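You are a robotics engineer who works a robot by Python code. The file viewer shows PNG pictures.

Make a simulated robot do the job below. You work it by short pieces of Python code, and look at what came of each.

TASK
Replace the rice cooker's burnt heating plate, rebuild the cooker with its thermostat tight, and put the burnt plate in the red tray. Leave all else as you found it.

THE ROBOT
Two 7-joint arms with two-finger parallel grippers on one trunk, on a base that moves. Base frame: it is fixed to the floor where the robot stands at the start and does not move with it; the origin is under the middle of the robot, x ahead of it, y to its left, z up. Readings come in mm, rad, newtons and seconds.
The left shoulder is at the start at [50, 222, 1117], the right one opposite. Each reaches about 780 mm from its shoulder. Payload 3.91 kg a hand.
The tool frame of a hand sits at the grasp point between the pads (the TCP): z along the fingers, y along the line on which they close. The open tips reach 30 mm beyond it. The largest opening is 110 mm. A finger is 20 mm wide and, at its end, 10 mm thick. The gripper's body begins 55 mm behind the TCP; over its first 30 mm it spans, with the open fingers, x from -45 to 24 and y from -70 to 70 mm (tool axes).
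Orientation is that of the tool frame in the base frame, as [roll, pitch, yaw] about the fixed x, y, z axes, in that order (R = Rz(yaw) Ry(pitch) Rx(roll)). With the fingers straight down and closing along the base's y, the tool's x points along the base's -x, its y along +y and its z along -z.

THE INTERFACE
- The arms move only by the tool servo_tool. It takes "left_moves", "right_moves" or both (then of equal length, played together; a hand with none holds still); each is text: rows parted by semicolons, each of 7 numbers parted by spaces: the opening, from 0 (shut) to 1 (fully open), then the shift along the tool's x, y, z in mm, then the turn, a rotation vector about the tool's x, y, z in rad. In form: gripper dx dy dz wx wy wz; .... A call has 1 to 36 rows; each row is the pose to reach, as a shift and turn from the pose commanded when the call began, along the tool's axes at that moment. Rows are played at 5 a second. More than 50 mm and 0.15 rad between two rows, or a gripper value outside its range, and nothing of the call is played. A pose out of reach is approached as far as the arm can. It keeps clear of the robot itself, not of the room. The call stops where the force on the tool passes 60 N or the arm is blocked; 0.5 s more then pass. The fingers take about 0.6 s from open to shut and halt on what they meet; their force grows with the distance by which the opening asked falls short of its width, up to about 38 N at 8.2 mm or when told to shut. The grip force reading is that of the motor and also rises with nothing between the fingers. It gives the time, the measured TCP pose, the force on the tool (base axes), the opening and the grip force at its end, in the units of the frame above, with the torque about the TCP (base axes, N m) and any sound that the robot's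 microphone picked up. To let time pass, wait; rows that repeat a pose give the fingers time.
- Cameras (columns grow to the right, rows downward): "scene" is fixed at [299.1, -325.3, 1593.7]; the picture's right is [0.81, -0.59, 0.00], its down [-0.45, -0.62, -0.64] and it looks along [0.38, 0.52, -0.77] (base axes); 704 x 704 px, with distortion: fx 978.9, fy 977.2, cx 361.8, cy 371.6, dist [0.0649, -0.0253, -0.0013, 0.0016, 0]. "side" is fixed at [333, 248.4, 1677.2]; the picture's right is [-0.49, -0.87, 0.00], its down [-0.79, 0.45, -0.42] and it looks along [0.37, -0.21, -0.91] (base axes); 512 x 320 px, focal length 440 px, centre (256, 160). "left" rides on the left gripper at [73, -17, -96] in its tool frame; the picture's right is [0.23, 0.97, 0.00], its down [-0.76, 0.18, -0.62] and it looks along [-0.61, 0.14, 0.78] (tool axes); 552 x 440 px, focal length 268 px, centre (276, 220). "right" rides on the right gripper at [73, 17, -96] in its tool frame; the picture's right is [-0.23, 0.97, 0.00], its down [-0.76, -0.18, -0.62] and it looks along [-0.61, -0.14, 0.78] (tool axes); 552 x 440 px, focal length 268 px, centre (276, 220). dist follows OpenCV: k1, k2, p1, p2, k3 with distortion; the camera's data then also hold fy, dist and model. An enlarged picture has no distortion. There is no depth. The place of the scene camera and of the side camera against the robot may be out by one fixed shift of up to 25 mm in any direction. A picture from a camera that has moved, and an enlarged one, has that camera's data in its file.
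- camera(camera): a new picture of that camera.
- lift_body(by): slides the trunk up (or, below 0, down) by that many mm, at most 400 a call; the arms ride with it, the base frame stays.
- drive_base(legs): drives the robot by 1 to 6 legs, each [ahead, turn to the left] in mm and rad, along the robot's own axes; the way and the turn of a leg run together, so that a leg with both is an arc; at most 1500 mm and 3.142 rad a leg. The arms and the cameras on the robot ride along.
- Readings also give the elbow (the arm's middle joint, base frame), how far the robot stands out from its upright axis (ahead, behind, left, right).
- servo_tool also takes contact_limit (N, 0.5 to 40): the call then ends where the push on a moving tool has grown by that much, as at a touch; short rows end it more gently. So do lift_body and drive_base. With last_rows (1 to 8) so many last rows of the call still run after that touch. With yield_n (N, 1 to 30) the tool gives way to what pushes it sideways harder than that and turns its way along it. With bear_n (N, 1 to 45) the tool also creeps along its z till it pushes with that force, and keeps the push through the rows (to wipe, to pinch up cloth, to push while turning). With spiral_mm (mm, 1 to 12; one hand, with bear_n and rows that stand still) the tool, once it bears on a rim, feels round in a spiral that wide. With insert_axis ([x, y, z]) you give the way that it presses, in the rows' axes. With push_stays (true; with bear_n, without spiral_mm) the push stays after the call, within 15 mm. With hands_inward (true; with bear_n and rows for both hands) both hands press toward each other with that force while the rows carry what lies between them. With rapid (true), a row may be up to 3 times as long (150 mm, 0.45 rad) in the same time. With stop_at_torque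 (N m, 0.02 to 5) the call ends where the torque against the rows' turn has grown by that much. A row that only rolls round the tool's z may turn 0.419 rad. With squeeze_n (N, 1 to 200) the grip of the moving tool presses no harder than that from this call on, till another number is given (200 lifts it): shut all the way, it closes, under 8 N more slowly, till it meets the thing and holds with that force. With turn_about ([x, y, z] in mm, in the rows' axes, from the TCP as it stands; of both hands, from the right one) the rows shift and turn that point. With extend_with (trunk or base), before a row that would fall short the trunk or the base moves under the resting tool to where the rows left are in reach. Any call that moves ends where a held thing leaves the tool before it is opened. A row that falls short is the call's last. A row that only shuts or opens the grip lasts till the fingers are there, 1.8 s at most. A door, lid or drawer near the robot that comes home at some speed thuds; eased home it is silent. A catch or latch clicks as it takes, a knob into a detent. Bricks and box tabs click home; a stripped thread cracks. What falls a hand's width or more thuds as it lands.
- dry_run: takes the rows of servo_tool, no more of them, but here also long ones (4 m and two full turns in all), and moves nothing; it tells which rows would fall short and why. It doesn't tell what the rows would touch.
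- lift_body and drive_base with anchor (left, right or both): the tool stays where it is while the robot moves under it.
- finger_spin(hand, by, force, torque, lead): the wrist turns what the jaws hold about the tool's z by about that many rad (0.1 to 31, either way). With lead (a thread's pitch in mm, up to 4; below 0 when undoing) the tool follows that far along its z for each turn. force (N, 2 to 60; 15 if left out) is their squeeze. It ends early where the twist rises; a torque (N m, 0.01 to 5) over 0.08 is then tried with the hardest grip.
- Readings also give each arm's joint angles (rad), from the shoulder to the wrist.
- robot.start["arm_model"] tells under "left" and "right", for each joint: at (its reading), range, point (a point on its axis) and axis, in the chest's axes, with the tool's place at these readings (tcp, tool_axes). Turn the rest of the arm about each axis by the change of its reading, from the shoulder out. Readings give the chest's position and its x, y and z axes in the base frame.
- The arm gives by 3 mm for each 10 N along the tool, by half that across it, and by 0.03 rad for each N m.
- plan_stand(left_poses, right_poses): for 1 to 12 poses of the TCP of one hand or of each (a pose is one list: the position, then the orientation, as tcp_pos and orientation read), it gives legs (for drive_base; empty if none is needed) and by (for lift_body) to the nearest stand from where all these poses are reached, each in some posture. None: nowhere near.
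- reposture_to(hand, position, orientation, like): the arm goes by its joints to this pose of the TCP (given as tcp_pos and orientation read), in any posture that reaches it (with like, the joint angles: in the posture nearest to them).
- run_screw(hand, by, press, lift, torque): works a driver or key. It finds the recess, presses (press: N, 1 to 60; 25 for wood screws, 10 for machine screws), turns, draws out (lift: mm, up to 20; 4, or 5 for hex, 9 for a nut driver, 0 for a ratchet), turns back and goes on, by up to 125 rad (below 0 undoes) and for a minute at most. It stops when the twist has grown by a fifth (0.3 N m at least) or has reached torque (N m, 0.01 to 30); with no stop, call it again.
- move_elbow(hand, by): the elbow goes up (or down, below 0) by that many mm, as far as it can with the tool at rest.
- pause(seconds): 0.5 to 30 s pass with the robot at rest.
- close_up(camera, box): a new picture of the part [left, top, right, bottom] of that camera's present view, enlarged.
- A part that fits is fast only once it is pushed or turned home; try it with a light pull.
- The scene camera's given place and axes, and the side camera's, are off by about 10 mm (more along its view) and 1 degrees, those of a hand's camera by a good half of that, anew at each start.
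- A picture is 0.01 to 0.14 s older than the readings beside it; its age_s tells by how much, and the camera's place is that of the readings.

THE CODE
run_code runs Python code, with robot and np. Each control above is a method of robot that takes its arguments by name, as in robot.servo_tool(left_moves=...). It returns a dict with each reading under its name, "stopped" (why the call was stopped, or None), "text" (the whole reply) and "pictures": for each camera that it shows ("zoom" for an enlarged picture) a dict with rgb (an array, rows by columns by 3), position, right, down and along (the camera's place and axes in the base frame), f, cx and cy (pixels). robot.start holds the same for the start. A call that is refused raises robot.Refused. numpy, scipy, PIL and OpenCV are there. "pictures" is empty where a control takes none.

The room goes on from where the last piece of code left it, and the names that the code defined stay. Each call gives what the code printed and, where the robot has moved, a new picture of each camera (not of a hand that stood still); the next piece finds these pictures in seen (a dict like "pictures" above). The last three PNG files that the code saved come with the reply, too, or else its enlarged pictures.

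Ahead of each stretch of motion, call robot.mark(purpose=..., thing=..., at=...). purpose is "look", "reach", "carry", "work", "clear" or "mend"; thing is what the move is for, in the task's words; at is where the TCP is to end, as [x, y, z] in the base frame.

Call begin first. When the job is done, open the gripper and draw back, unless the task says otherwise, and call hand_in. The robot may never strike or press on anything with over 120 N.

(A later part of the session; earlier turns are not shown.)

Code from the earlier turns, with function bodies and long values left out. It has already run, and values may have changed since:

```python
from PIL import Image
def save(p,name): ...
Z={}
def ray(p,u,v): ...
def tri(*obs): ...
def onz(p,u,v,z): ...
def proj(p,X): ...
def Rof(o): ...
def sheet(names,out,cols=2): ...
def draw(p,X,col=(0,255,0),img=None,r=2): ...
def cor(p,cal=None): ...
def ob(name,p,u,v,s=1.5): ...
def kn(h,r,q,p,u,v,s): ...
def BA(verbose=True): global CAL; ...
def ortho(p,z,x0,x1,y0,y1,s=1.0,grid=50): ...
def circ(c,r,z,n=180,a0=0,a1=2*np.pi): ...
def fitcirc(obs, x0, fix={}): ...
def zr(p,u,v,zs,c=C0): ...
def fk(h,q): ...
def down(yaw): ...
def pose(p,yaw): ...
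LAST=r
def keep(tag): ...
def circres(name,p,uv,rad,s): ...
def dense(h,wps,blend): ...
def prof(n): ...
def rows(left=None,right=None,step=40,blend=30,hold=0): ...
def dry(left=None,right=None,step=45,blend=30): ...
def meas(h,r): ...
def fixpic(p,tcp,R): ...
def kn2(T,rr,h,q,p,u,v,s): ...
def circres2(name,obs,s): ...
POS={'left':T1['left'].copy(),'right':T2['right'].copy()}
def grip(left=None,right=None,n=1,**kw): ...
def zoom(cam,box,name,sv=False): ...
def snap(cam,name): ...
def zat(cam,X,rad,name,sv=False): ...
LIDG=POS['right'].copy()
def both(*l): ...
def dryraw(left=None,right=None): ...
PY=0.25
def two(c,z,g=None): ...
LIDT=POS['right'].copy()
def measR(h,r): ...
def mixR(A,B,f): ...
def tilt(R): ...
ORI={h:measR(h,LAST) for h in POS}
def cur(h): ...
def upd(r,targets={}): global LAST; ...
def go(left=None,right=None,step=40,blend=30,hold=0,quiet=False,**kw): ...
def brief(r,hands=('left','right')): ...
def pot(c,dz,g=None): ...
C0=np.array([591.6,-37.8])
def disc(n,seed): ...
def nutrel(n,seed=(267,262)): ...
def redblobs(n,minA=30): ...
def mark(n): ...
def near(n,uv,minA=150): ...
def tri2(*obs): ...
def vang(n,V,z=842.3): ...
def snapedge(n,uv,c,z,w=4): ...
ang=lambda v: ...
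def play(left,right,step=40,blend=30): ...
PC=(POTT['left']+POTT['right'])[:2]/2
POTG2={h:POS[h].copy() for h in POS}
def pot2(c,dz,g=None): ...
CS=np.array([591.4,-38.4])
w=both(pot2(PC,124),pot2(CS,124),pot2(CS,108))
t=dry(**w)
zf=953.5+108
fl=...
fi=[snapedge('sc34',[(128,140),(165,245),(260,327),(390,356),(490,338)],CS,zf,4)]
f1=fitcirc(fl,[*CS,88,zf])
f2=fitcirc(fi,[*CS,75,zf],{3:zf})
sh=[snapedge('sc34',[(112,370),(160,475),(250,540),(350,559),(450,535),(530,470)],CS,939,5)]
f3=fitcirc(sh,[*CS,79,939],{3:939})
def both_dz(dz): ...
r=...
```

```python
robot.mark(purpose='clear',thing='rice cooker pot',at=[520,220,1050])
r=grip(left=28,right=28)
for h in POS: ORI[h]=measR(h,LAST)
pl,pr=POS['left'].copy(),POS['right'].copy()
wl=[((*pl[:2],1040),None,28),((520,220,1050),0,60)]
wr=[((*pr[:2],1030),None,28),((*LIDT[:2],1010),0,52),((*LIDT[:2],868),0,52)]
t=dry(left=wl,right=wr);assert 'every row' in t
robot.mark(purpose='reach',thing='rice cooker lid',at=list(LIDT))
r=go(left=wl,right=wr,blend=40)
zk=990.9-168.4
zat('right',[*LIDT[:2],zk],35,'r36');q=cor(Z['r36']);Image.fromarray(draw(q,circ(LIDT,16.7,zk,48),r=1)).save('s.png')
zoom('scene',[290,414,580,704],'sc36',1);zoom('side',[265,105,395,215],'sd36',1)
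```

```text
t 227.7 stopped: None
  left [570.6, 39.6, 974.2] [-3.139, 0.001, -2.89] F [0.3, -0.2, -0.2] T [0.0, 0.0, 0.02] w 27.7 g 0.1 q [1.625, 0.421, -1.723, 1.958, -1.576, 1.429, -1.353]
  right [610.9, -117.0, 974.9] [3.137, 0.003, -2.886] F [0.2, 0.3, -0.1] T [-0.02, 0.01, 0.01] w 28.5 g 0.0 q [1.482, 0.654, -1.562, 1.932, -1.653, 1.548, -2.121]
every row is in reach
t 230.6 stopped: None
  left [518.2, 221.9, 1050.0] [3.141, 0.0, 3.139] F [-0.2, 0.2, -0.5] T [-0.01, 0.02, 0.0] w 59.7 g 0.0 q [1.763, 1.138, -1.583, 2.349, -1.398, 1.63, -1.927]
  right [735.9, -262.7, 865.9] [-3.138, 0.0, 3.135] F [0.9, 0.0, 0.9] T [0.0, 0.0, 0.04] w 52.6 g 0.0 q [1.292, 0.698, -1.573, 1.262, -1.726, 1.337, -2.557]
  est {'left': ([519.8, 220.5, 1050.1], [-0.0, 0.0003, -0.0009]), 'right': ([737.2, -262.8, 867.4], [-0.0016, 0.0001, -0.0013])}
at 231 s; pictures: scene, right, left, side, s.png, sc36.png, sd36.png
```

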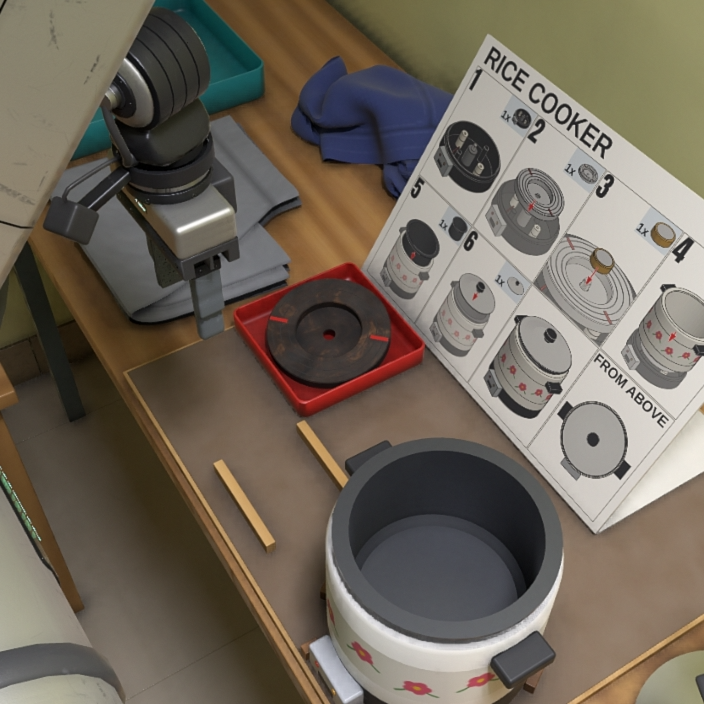

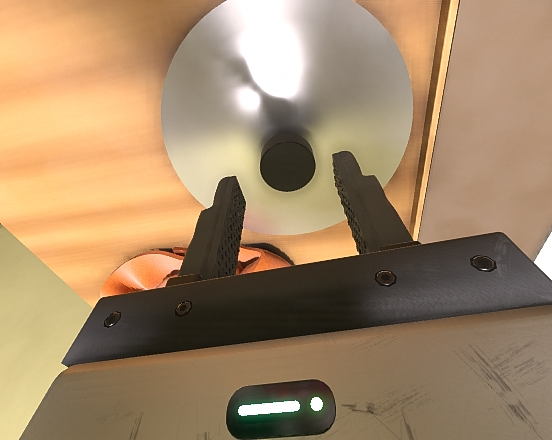

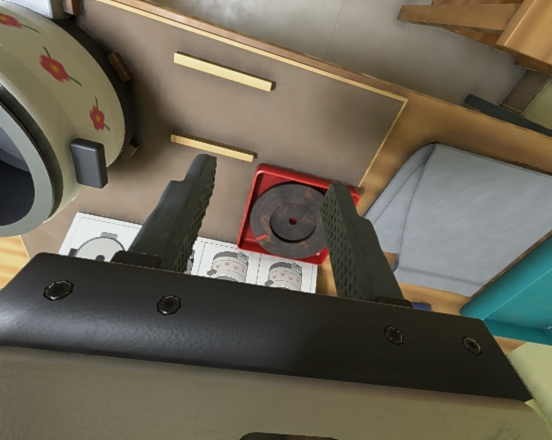

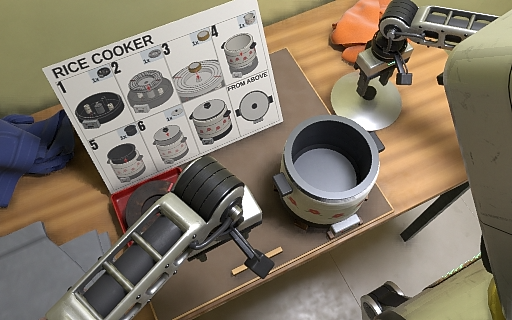

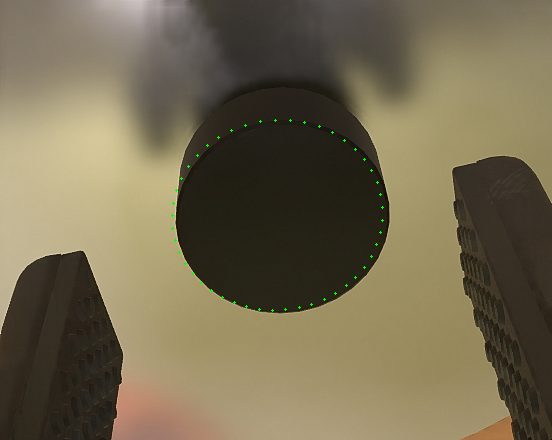

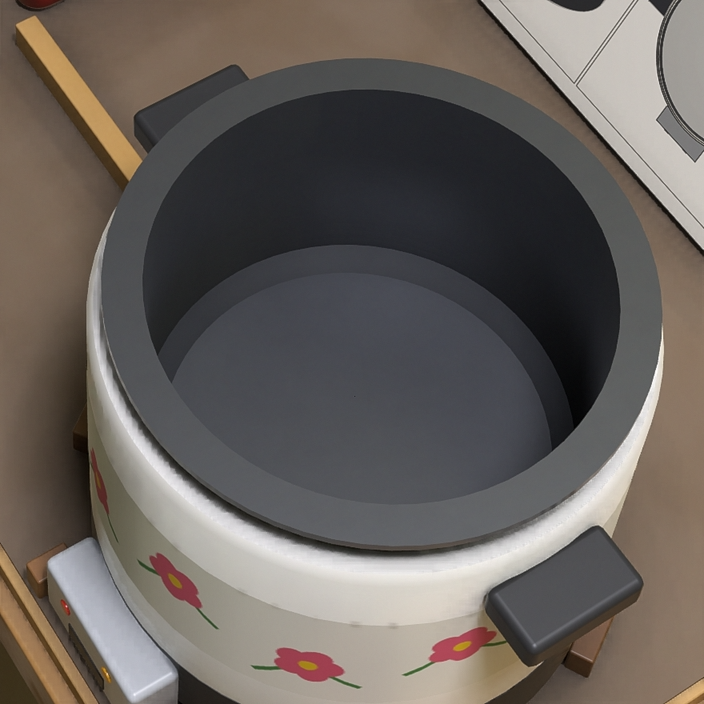

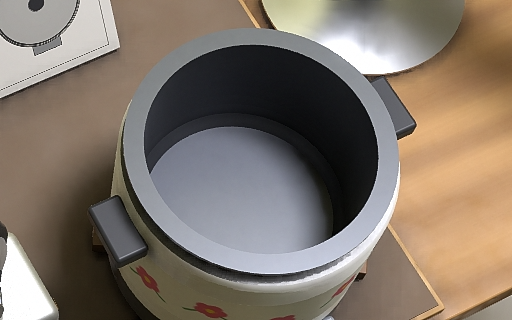

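```python
uv=[(360,91),(140,280),(618,310),(390,505),(200,160),(540,430)]
fa=fitcirc([snapedge('sc_pot',uv,CS,953.5,6)],[*CS,75,953.5],{3:953.5})[0];fb=fitcirc([snapedge('sc36',uv,CS,953.5,6)],[*CS,75,953.5],{3:953.5})[0];print(fa,fb)
dp=(fb-fa)[:2];assert np.linalg.norm(dp)<3
r=go(right=[((737.9,-262.3,838),0,48)],step=14)
assert not r['stopped']
r=grip(right=0)
assert 31<LAST['right_width']<35
tg=LIDG[:2]+dp
robot.mark(purpose='carry',thing='rice cooker lid',at=[*tg,1006])
wr=[((*POS['right'][:2],1050),0,None),((*tg,1058),0,None),((*tg,1024),0,None)]
t=dry(right=wr);assert 'every row' in t
r=go(right=wr,blend=45)
assert not r['stopped']
r=go(right=[((*tg,999),0,None)],step=3,contact_limit=5)
zoom('scene',[290,414,580,704],'sc37',1)
```

```text
[591.4 -37.5  74.9 953.5] [592.6 -37.5  75.  953.5]
t 231.6 stopped: None
  right [738.3, -263.5, 838.8] [-3.138, 0.0, 3.135] F [0.1, 0.2, 0.4] T [-0.01, -0.03, -0.01] w 49.4 g 0.0 q [1.246, 0.668, -1.581, 1.199, -1.74, 1.285, -2.581]
  est {'right': ([737.9, -262.8, 838.4], [-0.0014, 0.0001, -0.0018])}
t 232.6 stopped: None
  right [738.3, -263.3, 839.0] [-3.139, 0.0, 3.135] F [-1.7, 0.1, 0.3] T [-0.04, -0.01, 0.0] w 33.0 g 38.1 q [1.246, 0.668, -1.581, 1.201, -1.738, 1.283, -2.581]
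every row is in reach
t 236.0 stopped: None
  right [591.4, -37.5, 1023.3] [-3.139, 0.003, -3.139] F [0.5, 0.2, -1.1] T [0.04, -0.02, 0.03] w 33.0 g 37.9 q [1.578, 0.403, -1.513, 1.874, -1.55, 1.628, -1.676]
  est {'right': ([592.5, -38.0, 1024.0], [-0.0006, -0.0012, 0.0015])}
t 238.2 stopped: stopped in row 9 (right hand): the force on the tool changed by as much as was asked; the commanded pose now lies on the row's line, as far along as the tool got
  right [591.8, -38.5, 1008.3] [-3.139, 0.003, -3.139] F [-0.7, -0.3, 0.0] T [0.03, 0.02, 0.04] w 33.0 g 37.7 q [1.552, 0.408, -1.534, 1.876, -1.581, 1.606, -1.681]
  est {'right': ([592.0, -38.8, 1009.1], [-0.0008, -0.0009, 0.0017])}
at 238 s; pictures: scene, right, side, sc37.png
```

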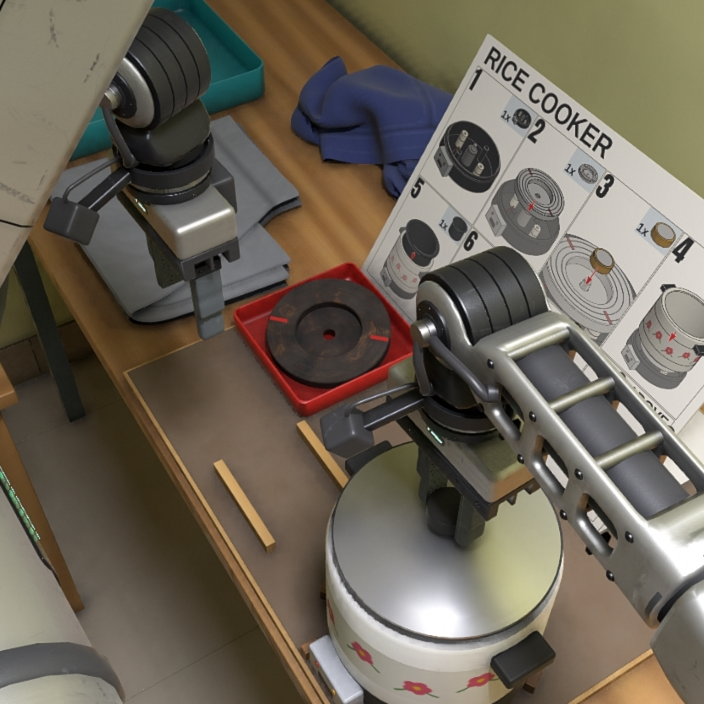

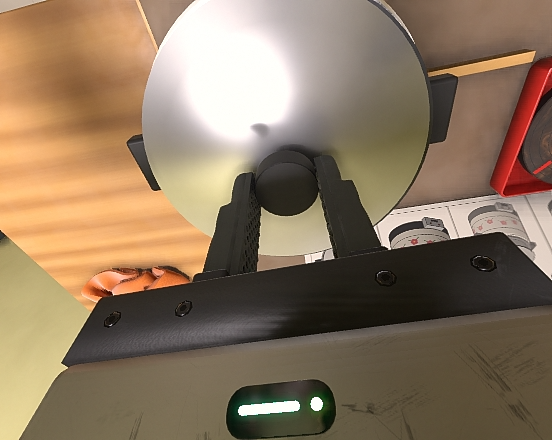

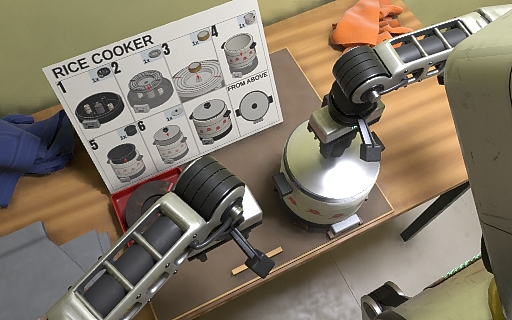

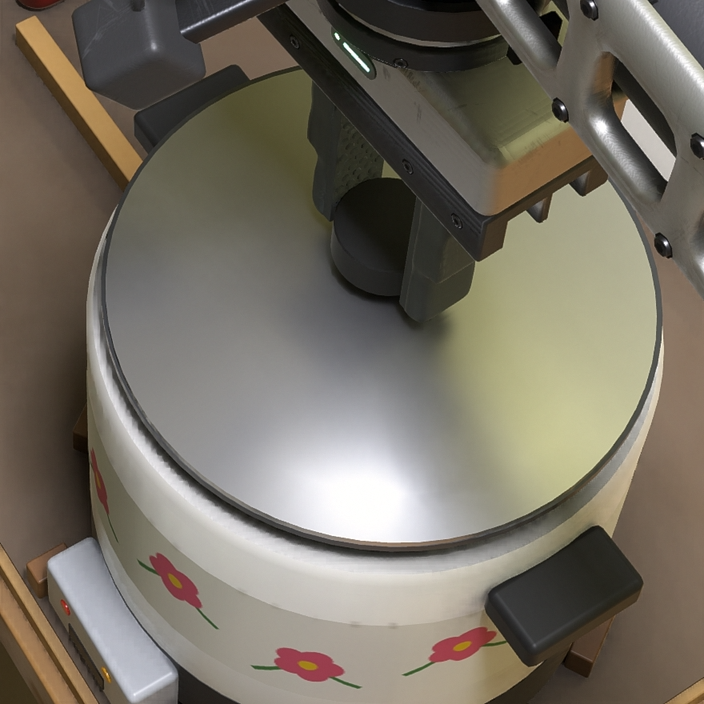

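```python
p=POS['right'].copy()
robot.mark(purpose='clear',thing='rice cooker lid',at=[560,-300,1070])
r=grip(right=54)
r=go(right=[((p[0],p[1],1075),0,56),((560,-300,1070),0,90)],blend=35)
zoom('scene',[290,414,580,704],'sc38');zoom('scene',[440,590,560,704],'sc38h');zoom('side',[250,100,410,250],'sd38');zoom('scene',[220,240,440,430],'sc38t');zoom('scene',[410,470,490,550],'sc38k')
sheet(['sc_cook','sc38','sc_h','sc38h'],'s.png');sheet(['sd_cook','sd38'],'s2.png');sheet(['sc_tray','sc38t'],'s3.png')
```

```text
t 238.8 stopped: None
  right [591.8, -39.5, 1008.1] [-3.139, 0.003, -3.139] F [-0.6, -0.5, -0.1] T [0.01, 0.03, 0.01] w 53.9 g 0.0 q [1.552, 0.412, -1.534, 1.88, -1.581, 1.606, -1.679]
t 241.4 stopped: None
  right [557.1, -302.1, 1068.8] [3.14, 0.001, 3.138] F [0.0, 0.4, -0.6] T [0.01, 0.0, 0.01] w 88.8 g 0.1 q [1.618, 1.295, -1.375, 2.145, -1.428, 1.763, -2.276]
  est {'right': ([557.1, -301.0, 1068.0], [0.0005, -0.0008, -0.0008])}
at 241 s; pictures: scene, right, side, s.png, s2.png, s3.png
```

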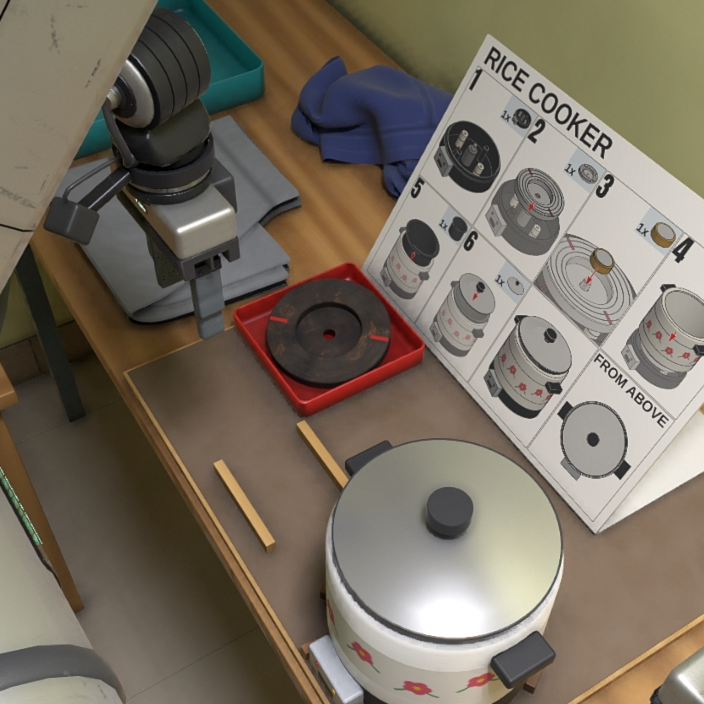

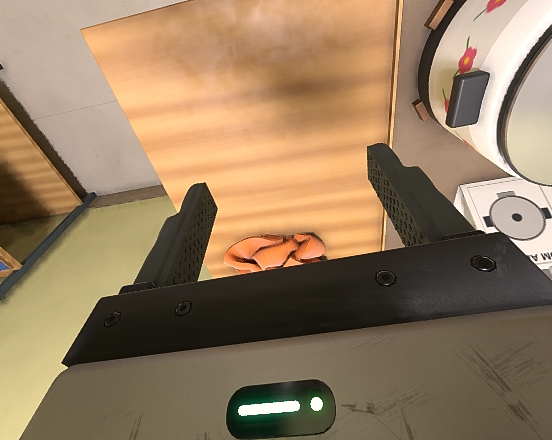

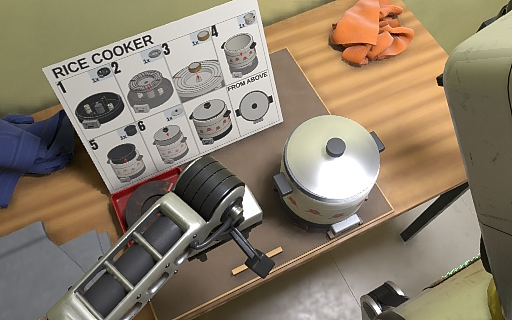

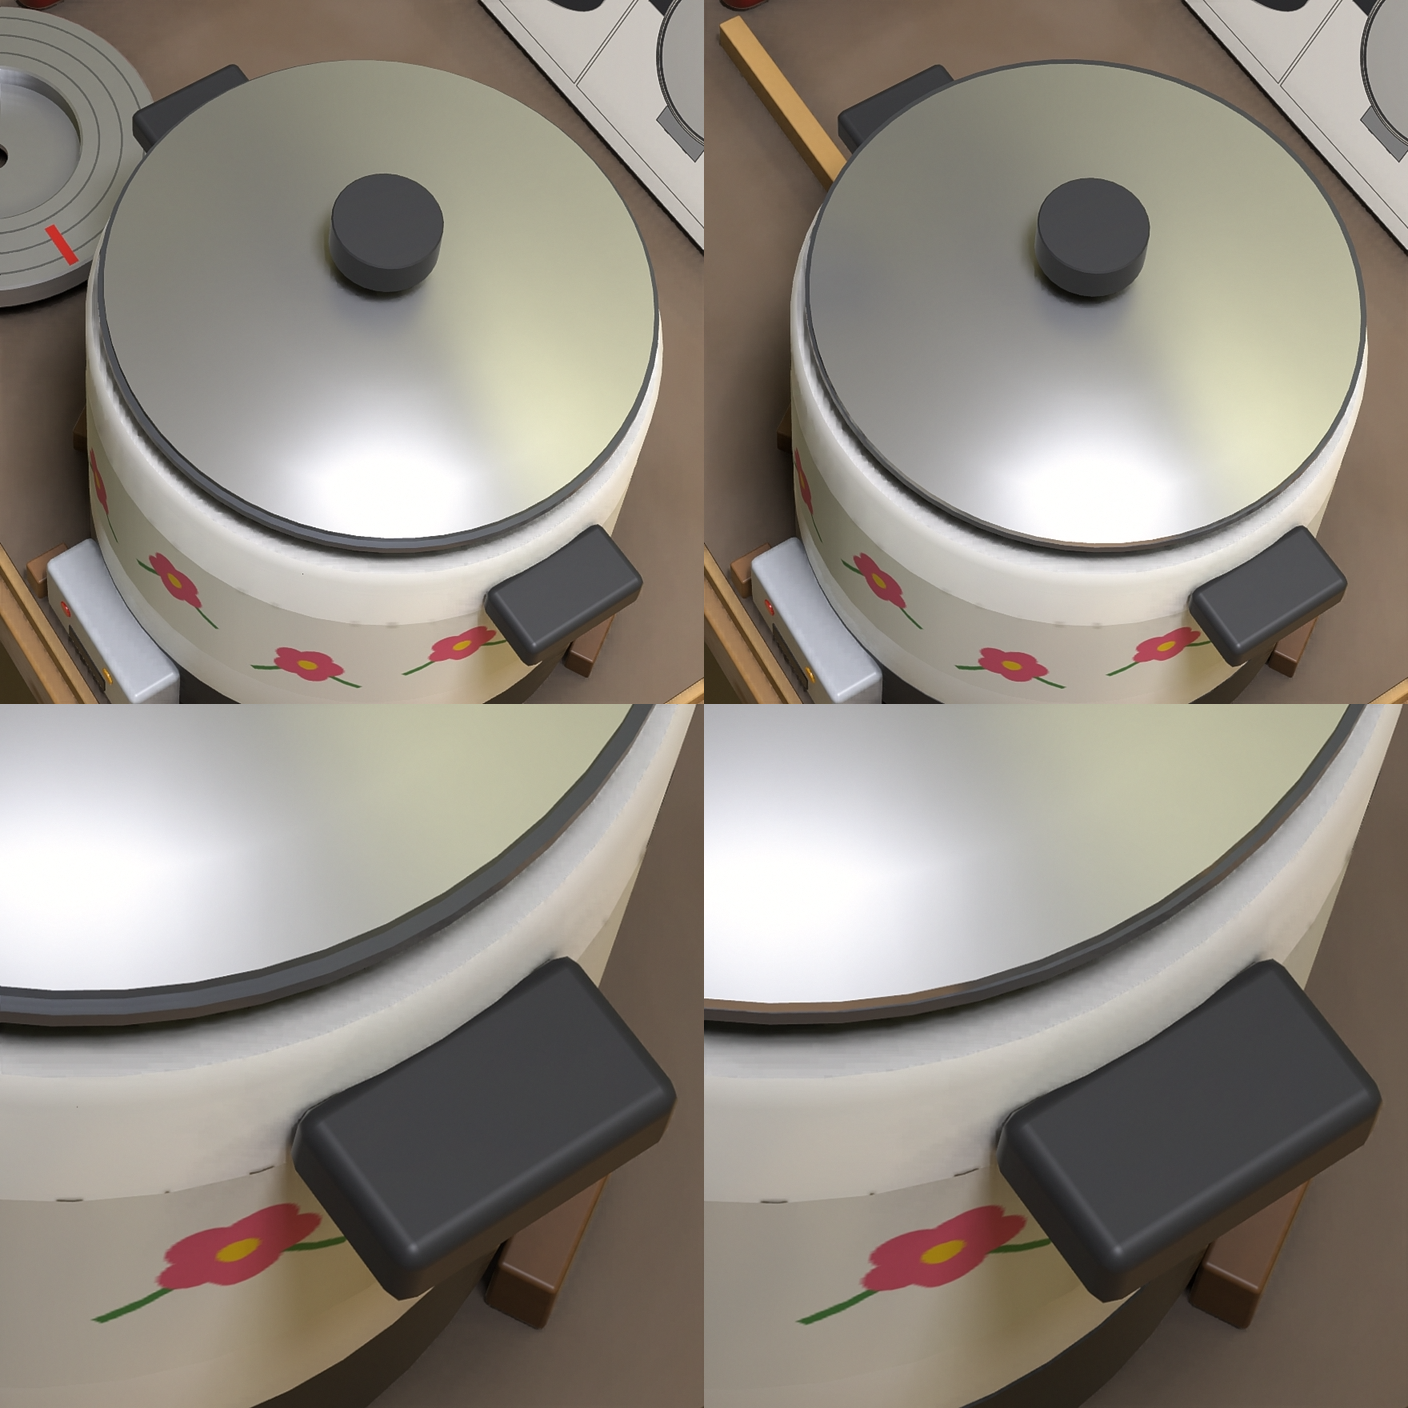

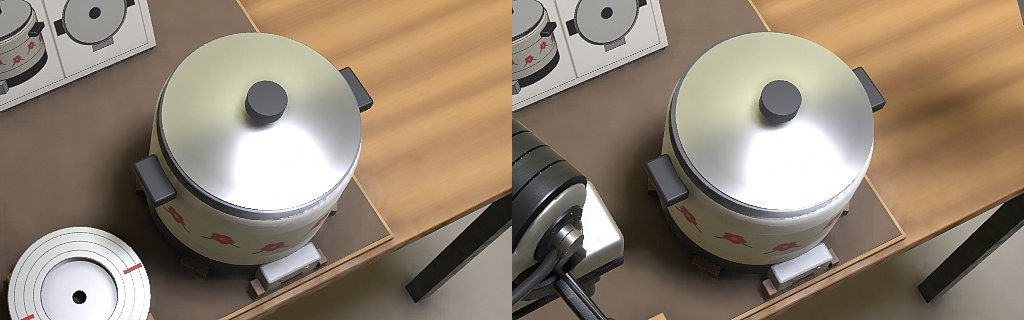

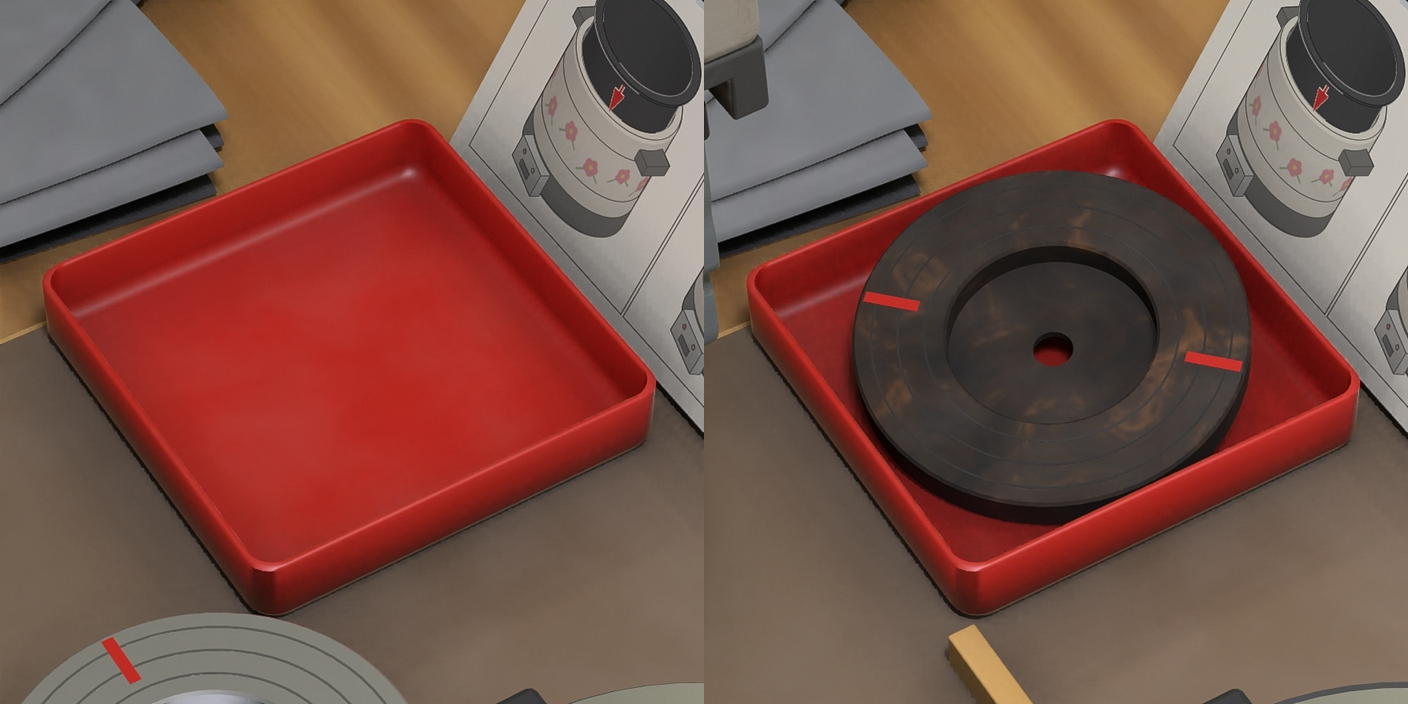

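```python
def lidfit(a,b,du):
    o=[snapedge(a,[(u+du[0],v+du[1]) for u,v in [(332,220),(443,222),(387,174),(360,180),(420,183)]],C0,990,3),snapedge(b,[(u+du[2],v+du[3]) for u,v in [(246,98),(288,98),(267,80),(253,85),(281,85)]],C0,990,2)]
    return fitcirc(o,[*C0,17,990],{2:17})
print(lidfit('sc_cook','sd_cook',(0,0,0,0)),lidfit('sc38','sd38',(2.5,4.5,2,0)))
zoom('right',[460,30,552,200],'r38',1);zoom('left',[0,50,110,240],'l38',1);sheet(['sc_k','sc38k'],'s.png')
```

```text
(array([591.4, -37.8,  17. , 991.4]), 0.23) (array([590.9, -39.4,  17. , 991.5]), 0.23)
at 241 s; pictures: r38.png, l38.png, s.png
```

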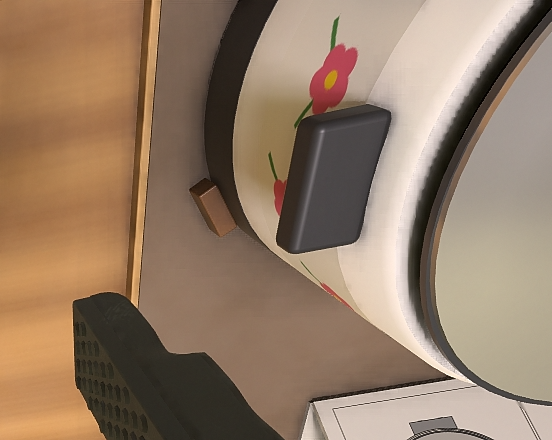

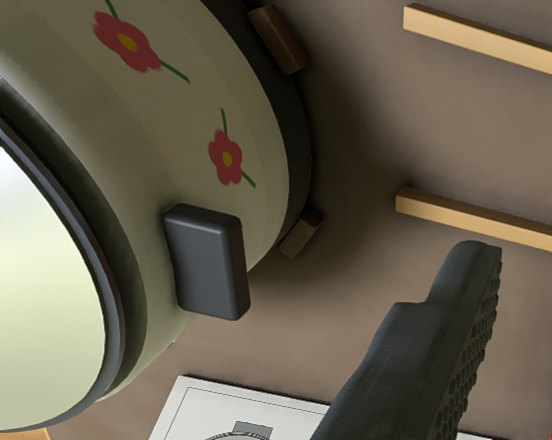

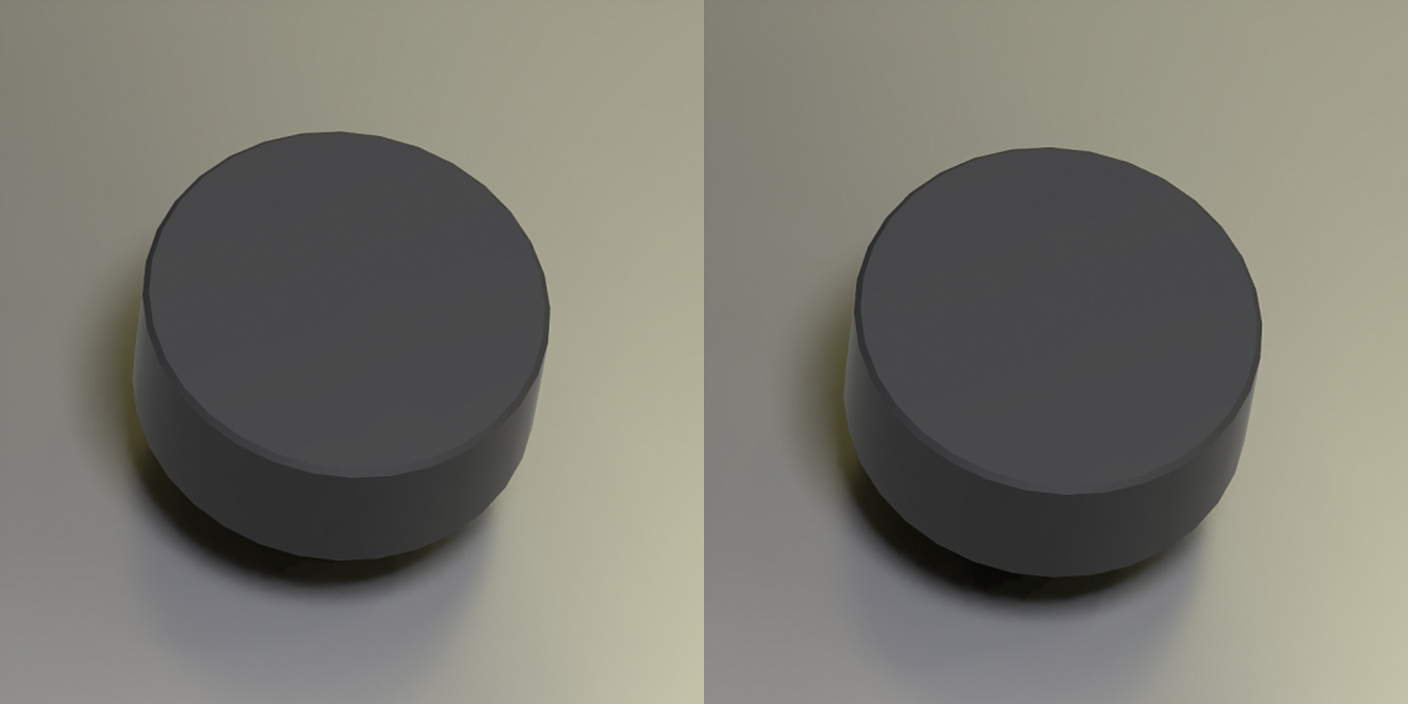

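Request:
hand_in()

```text
Handed in.
```

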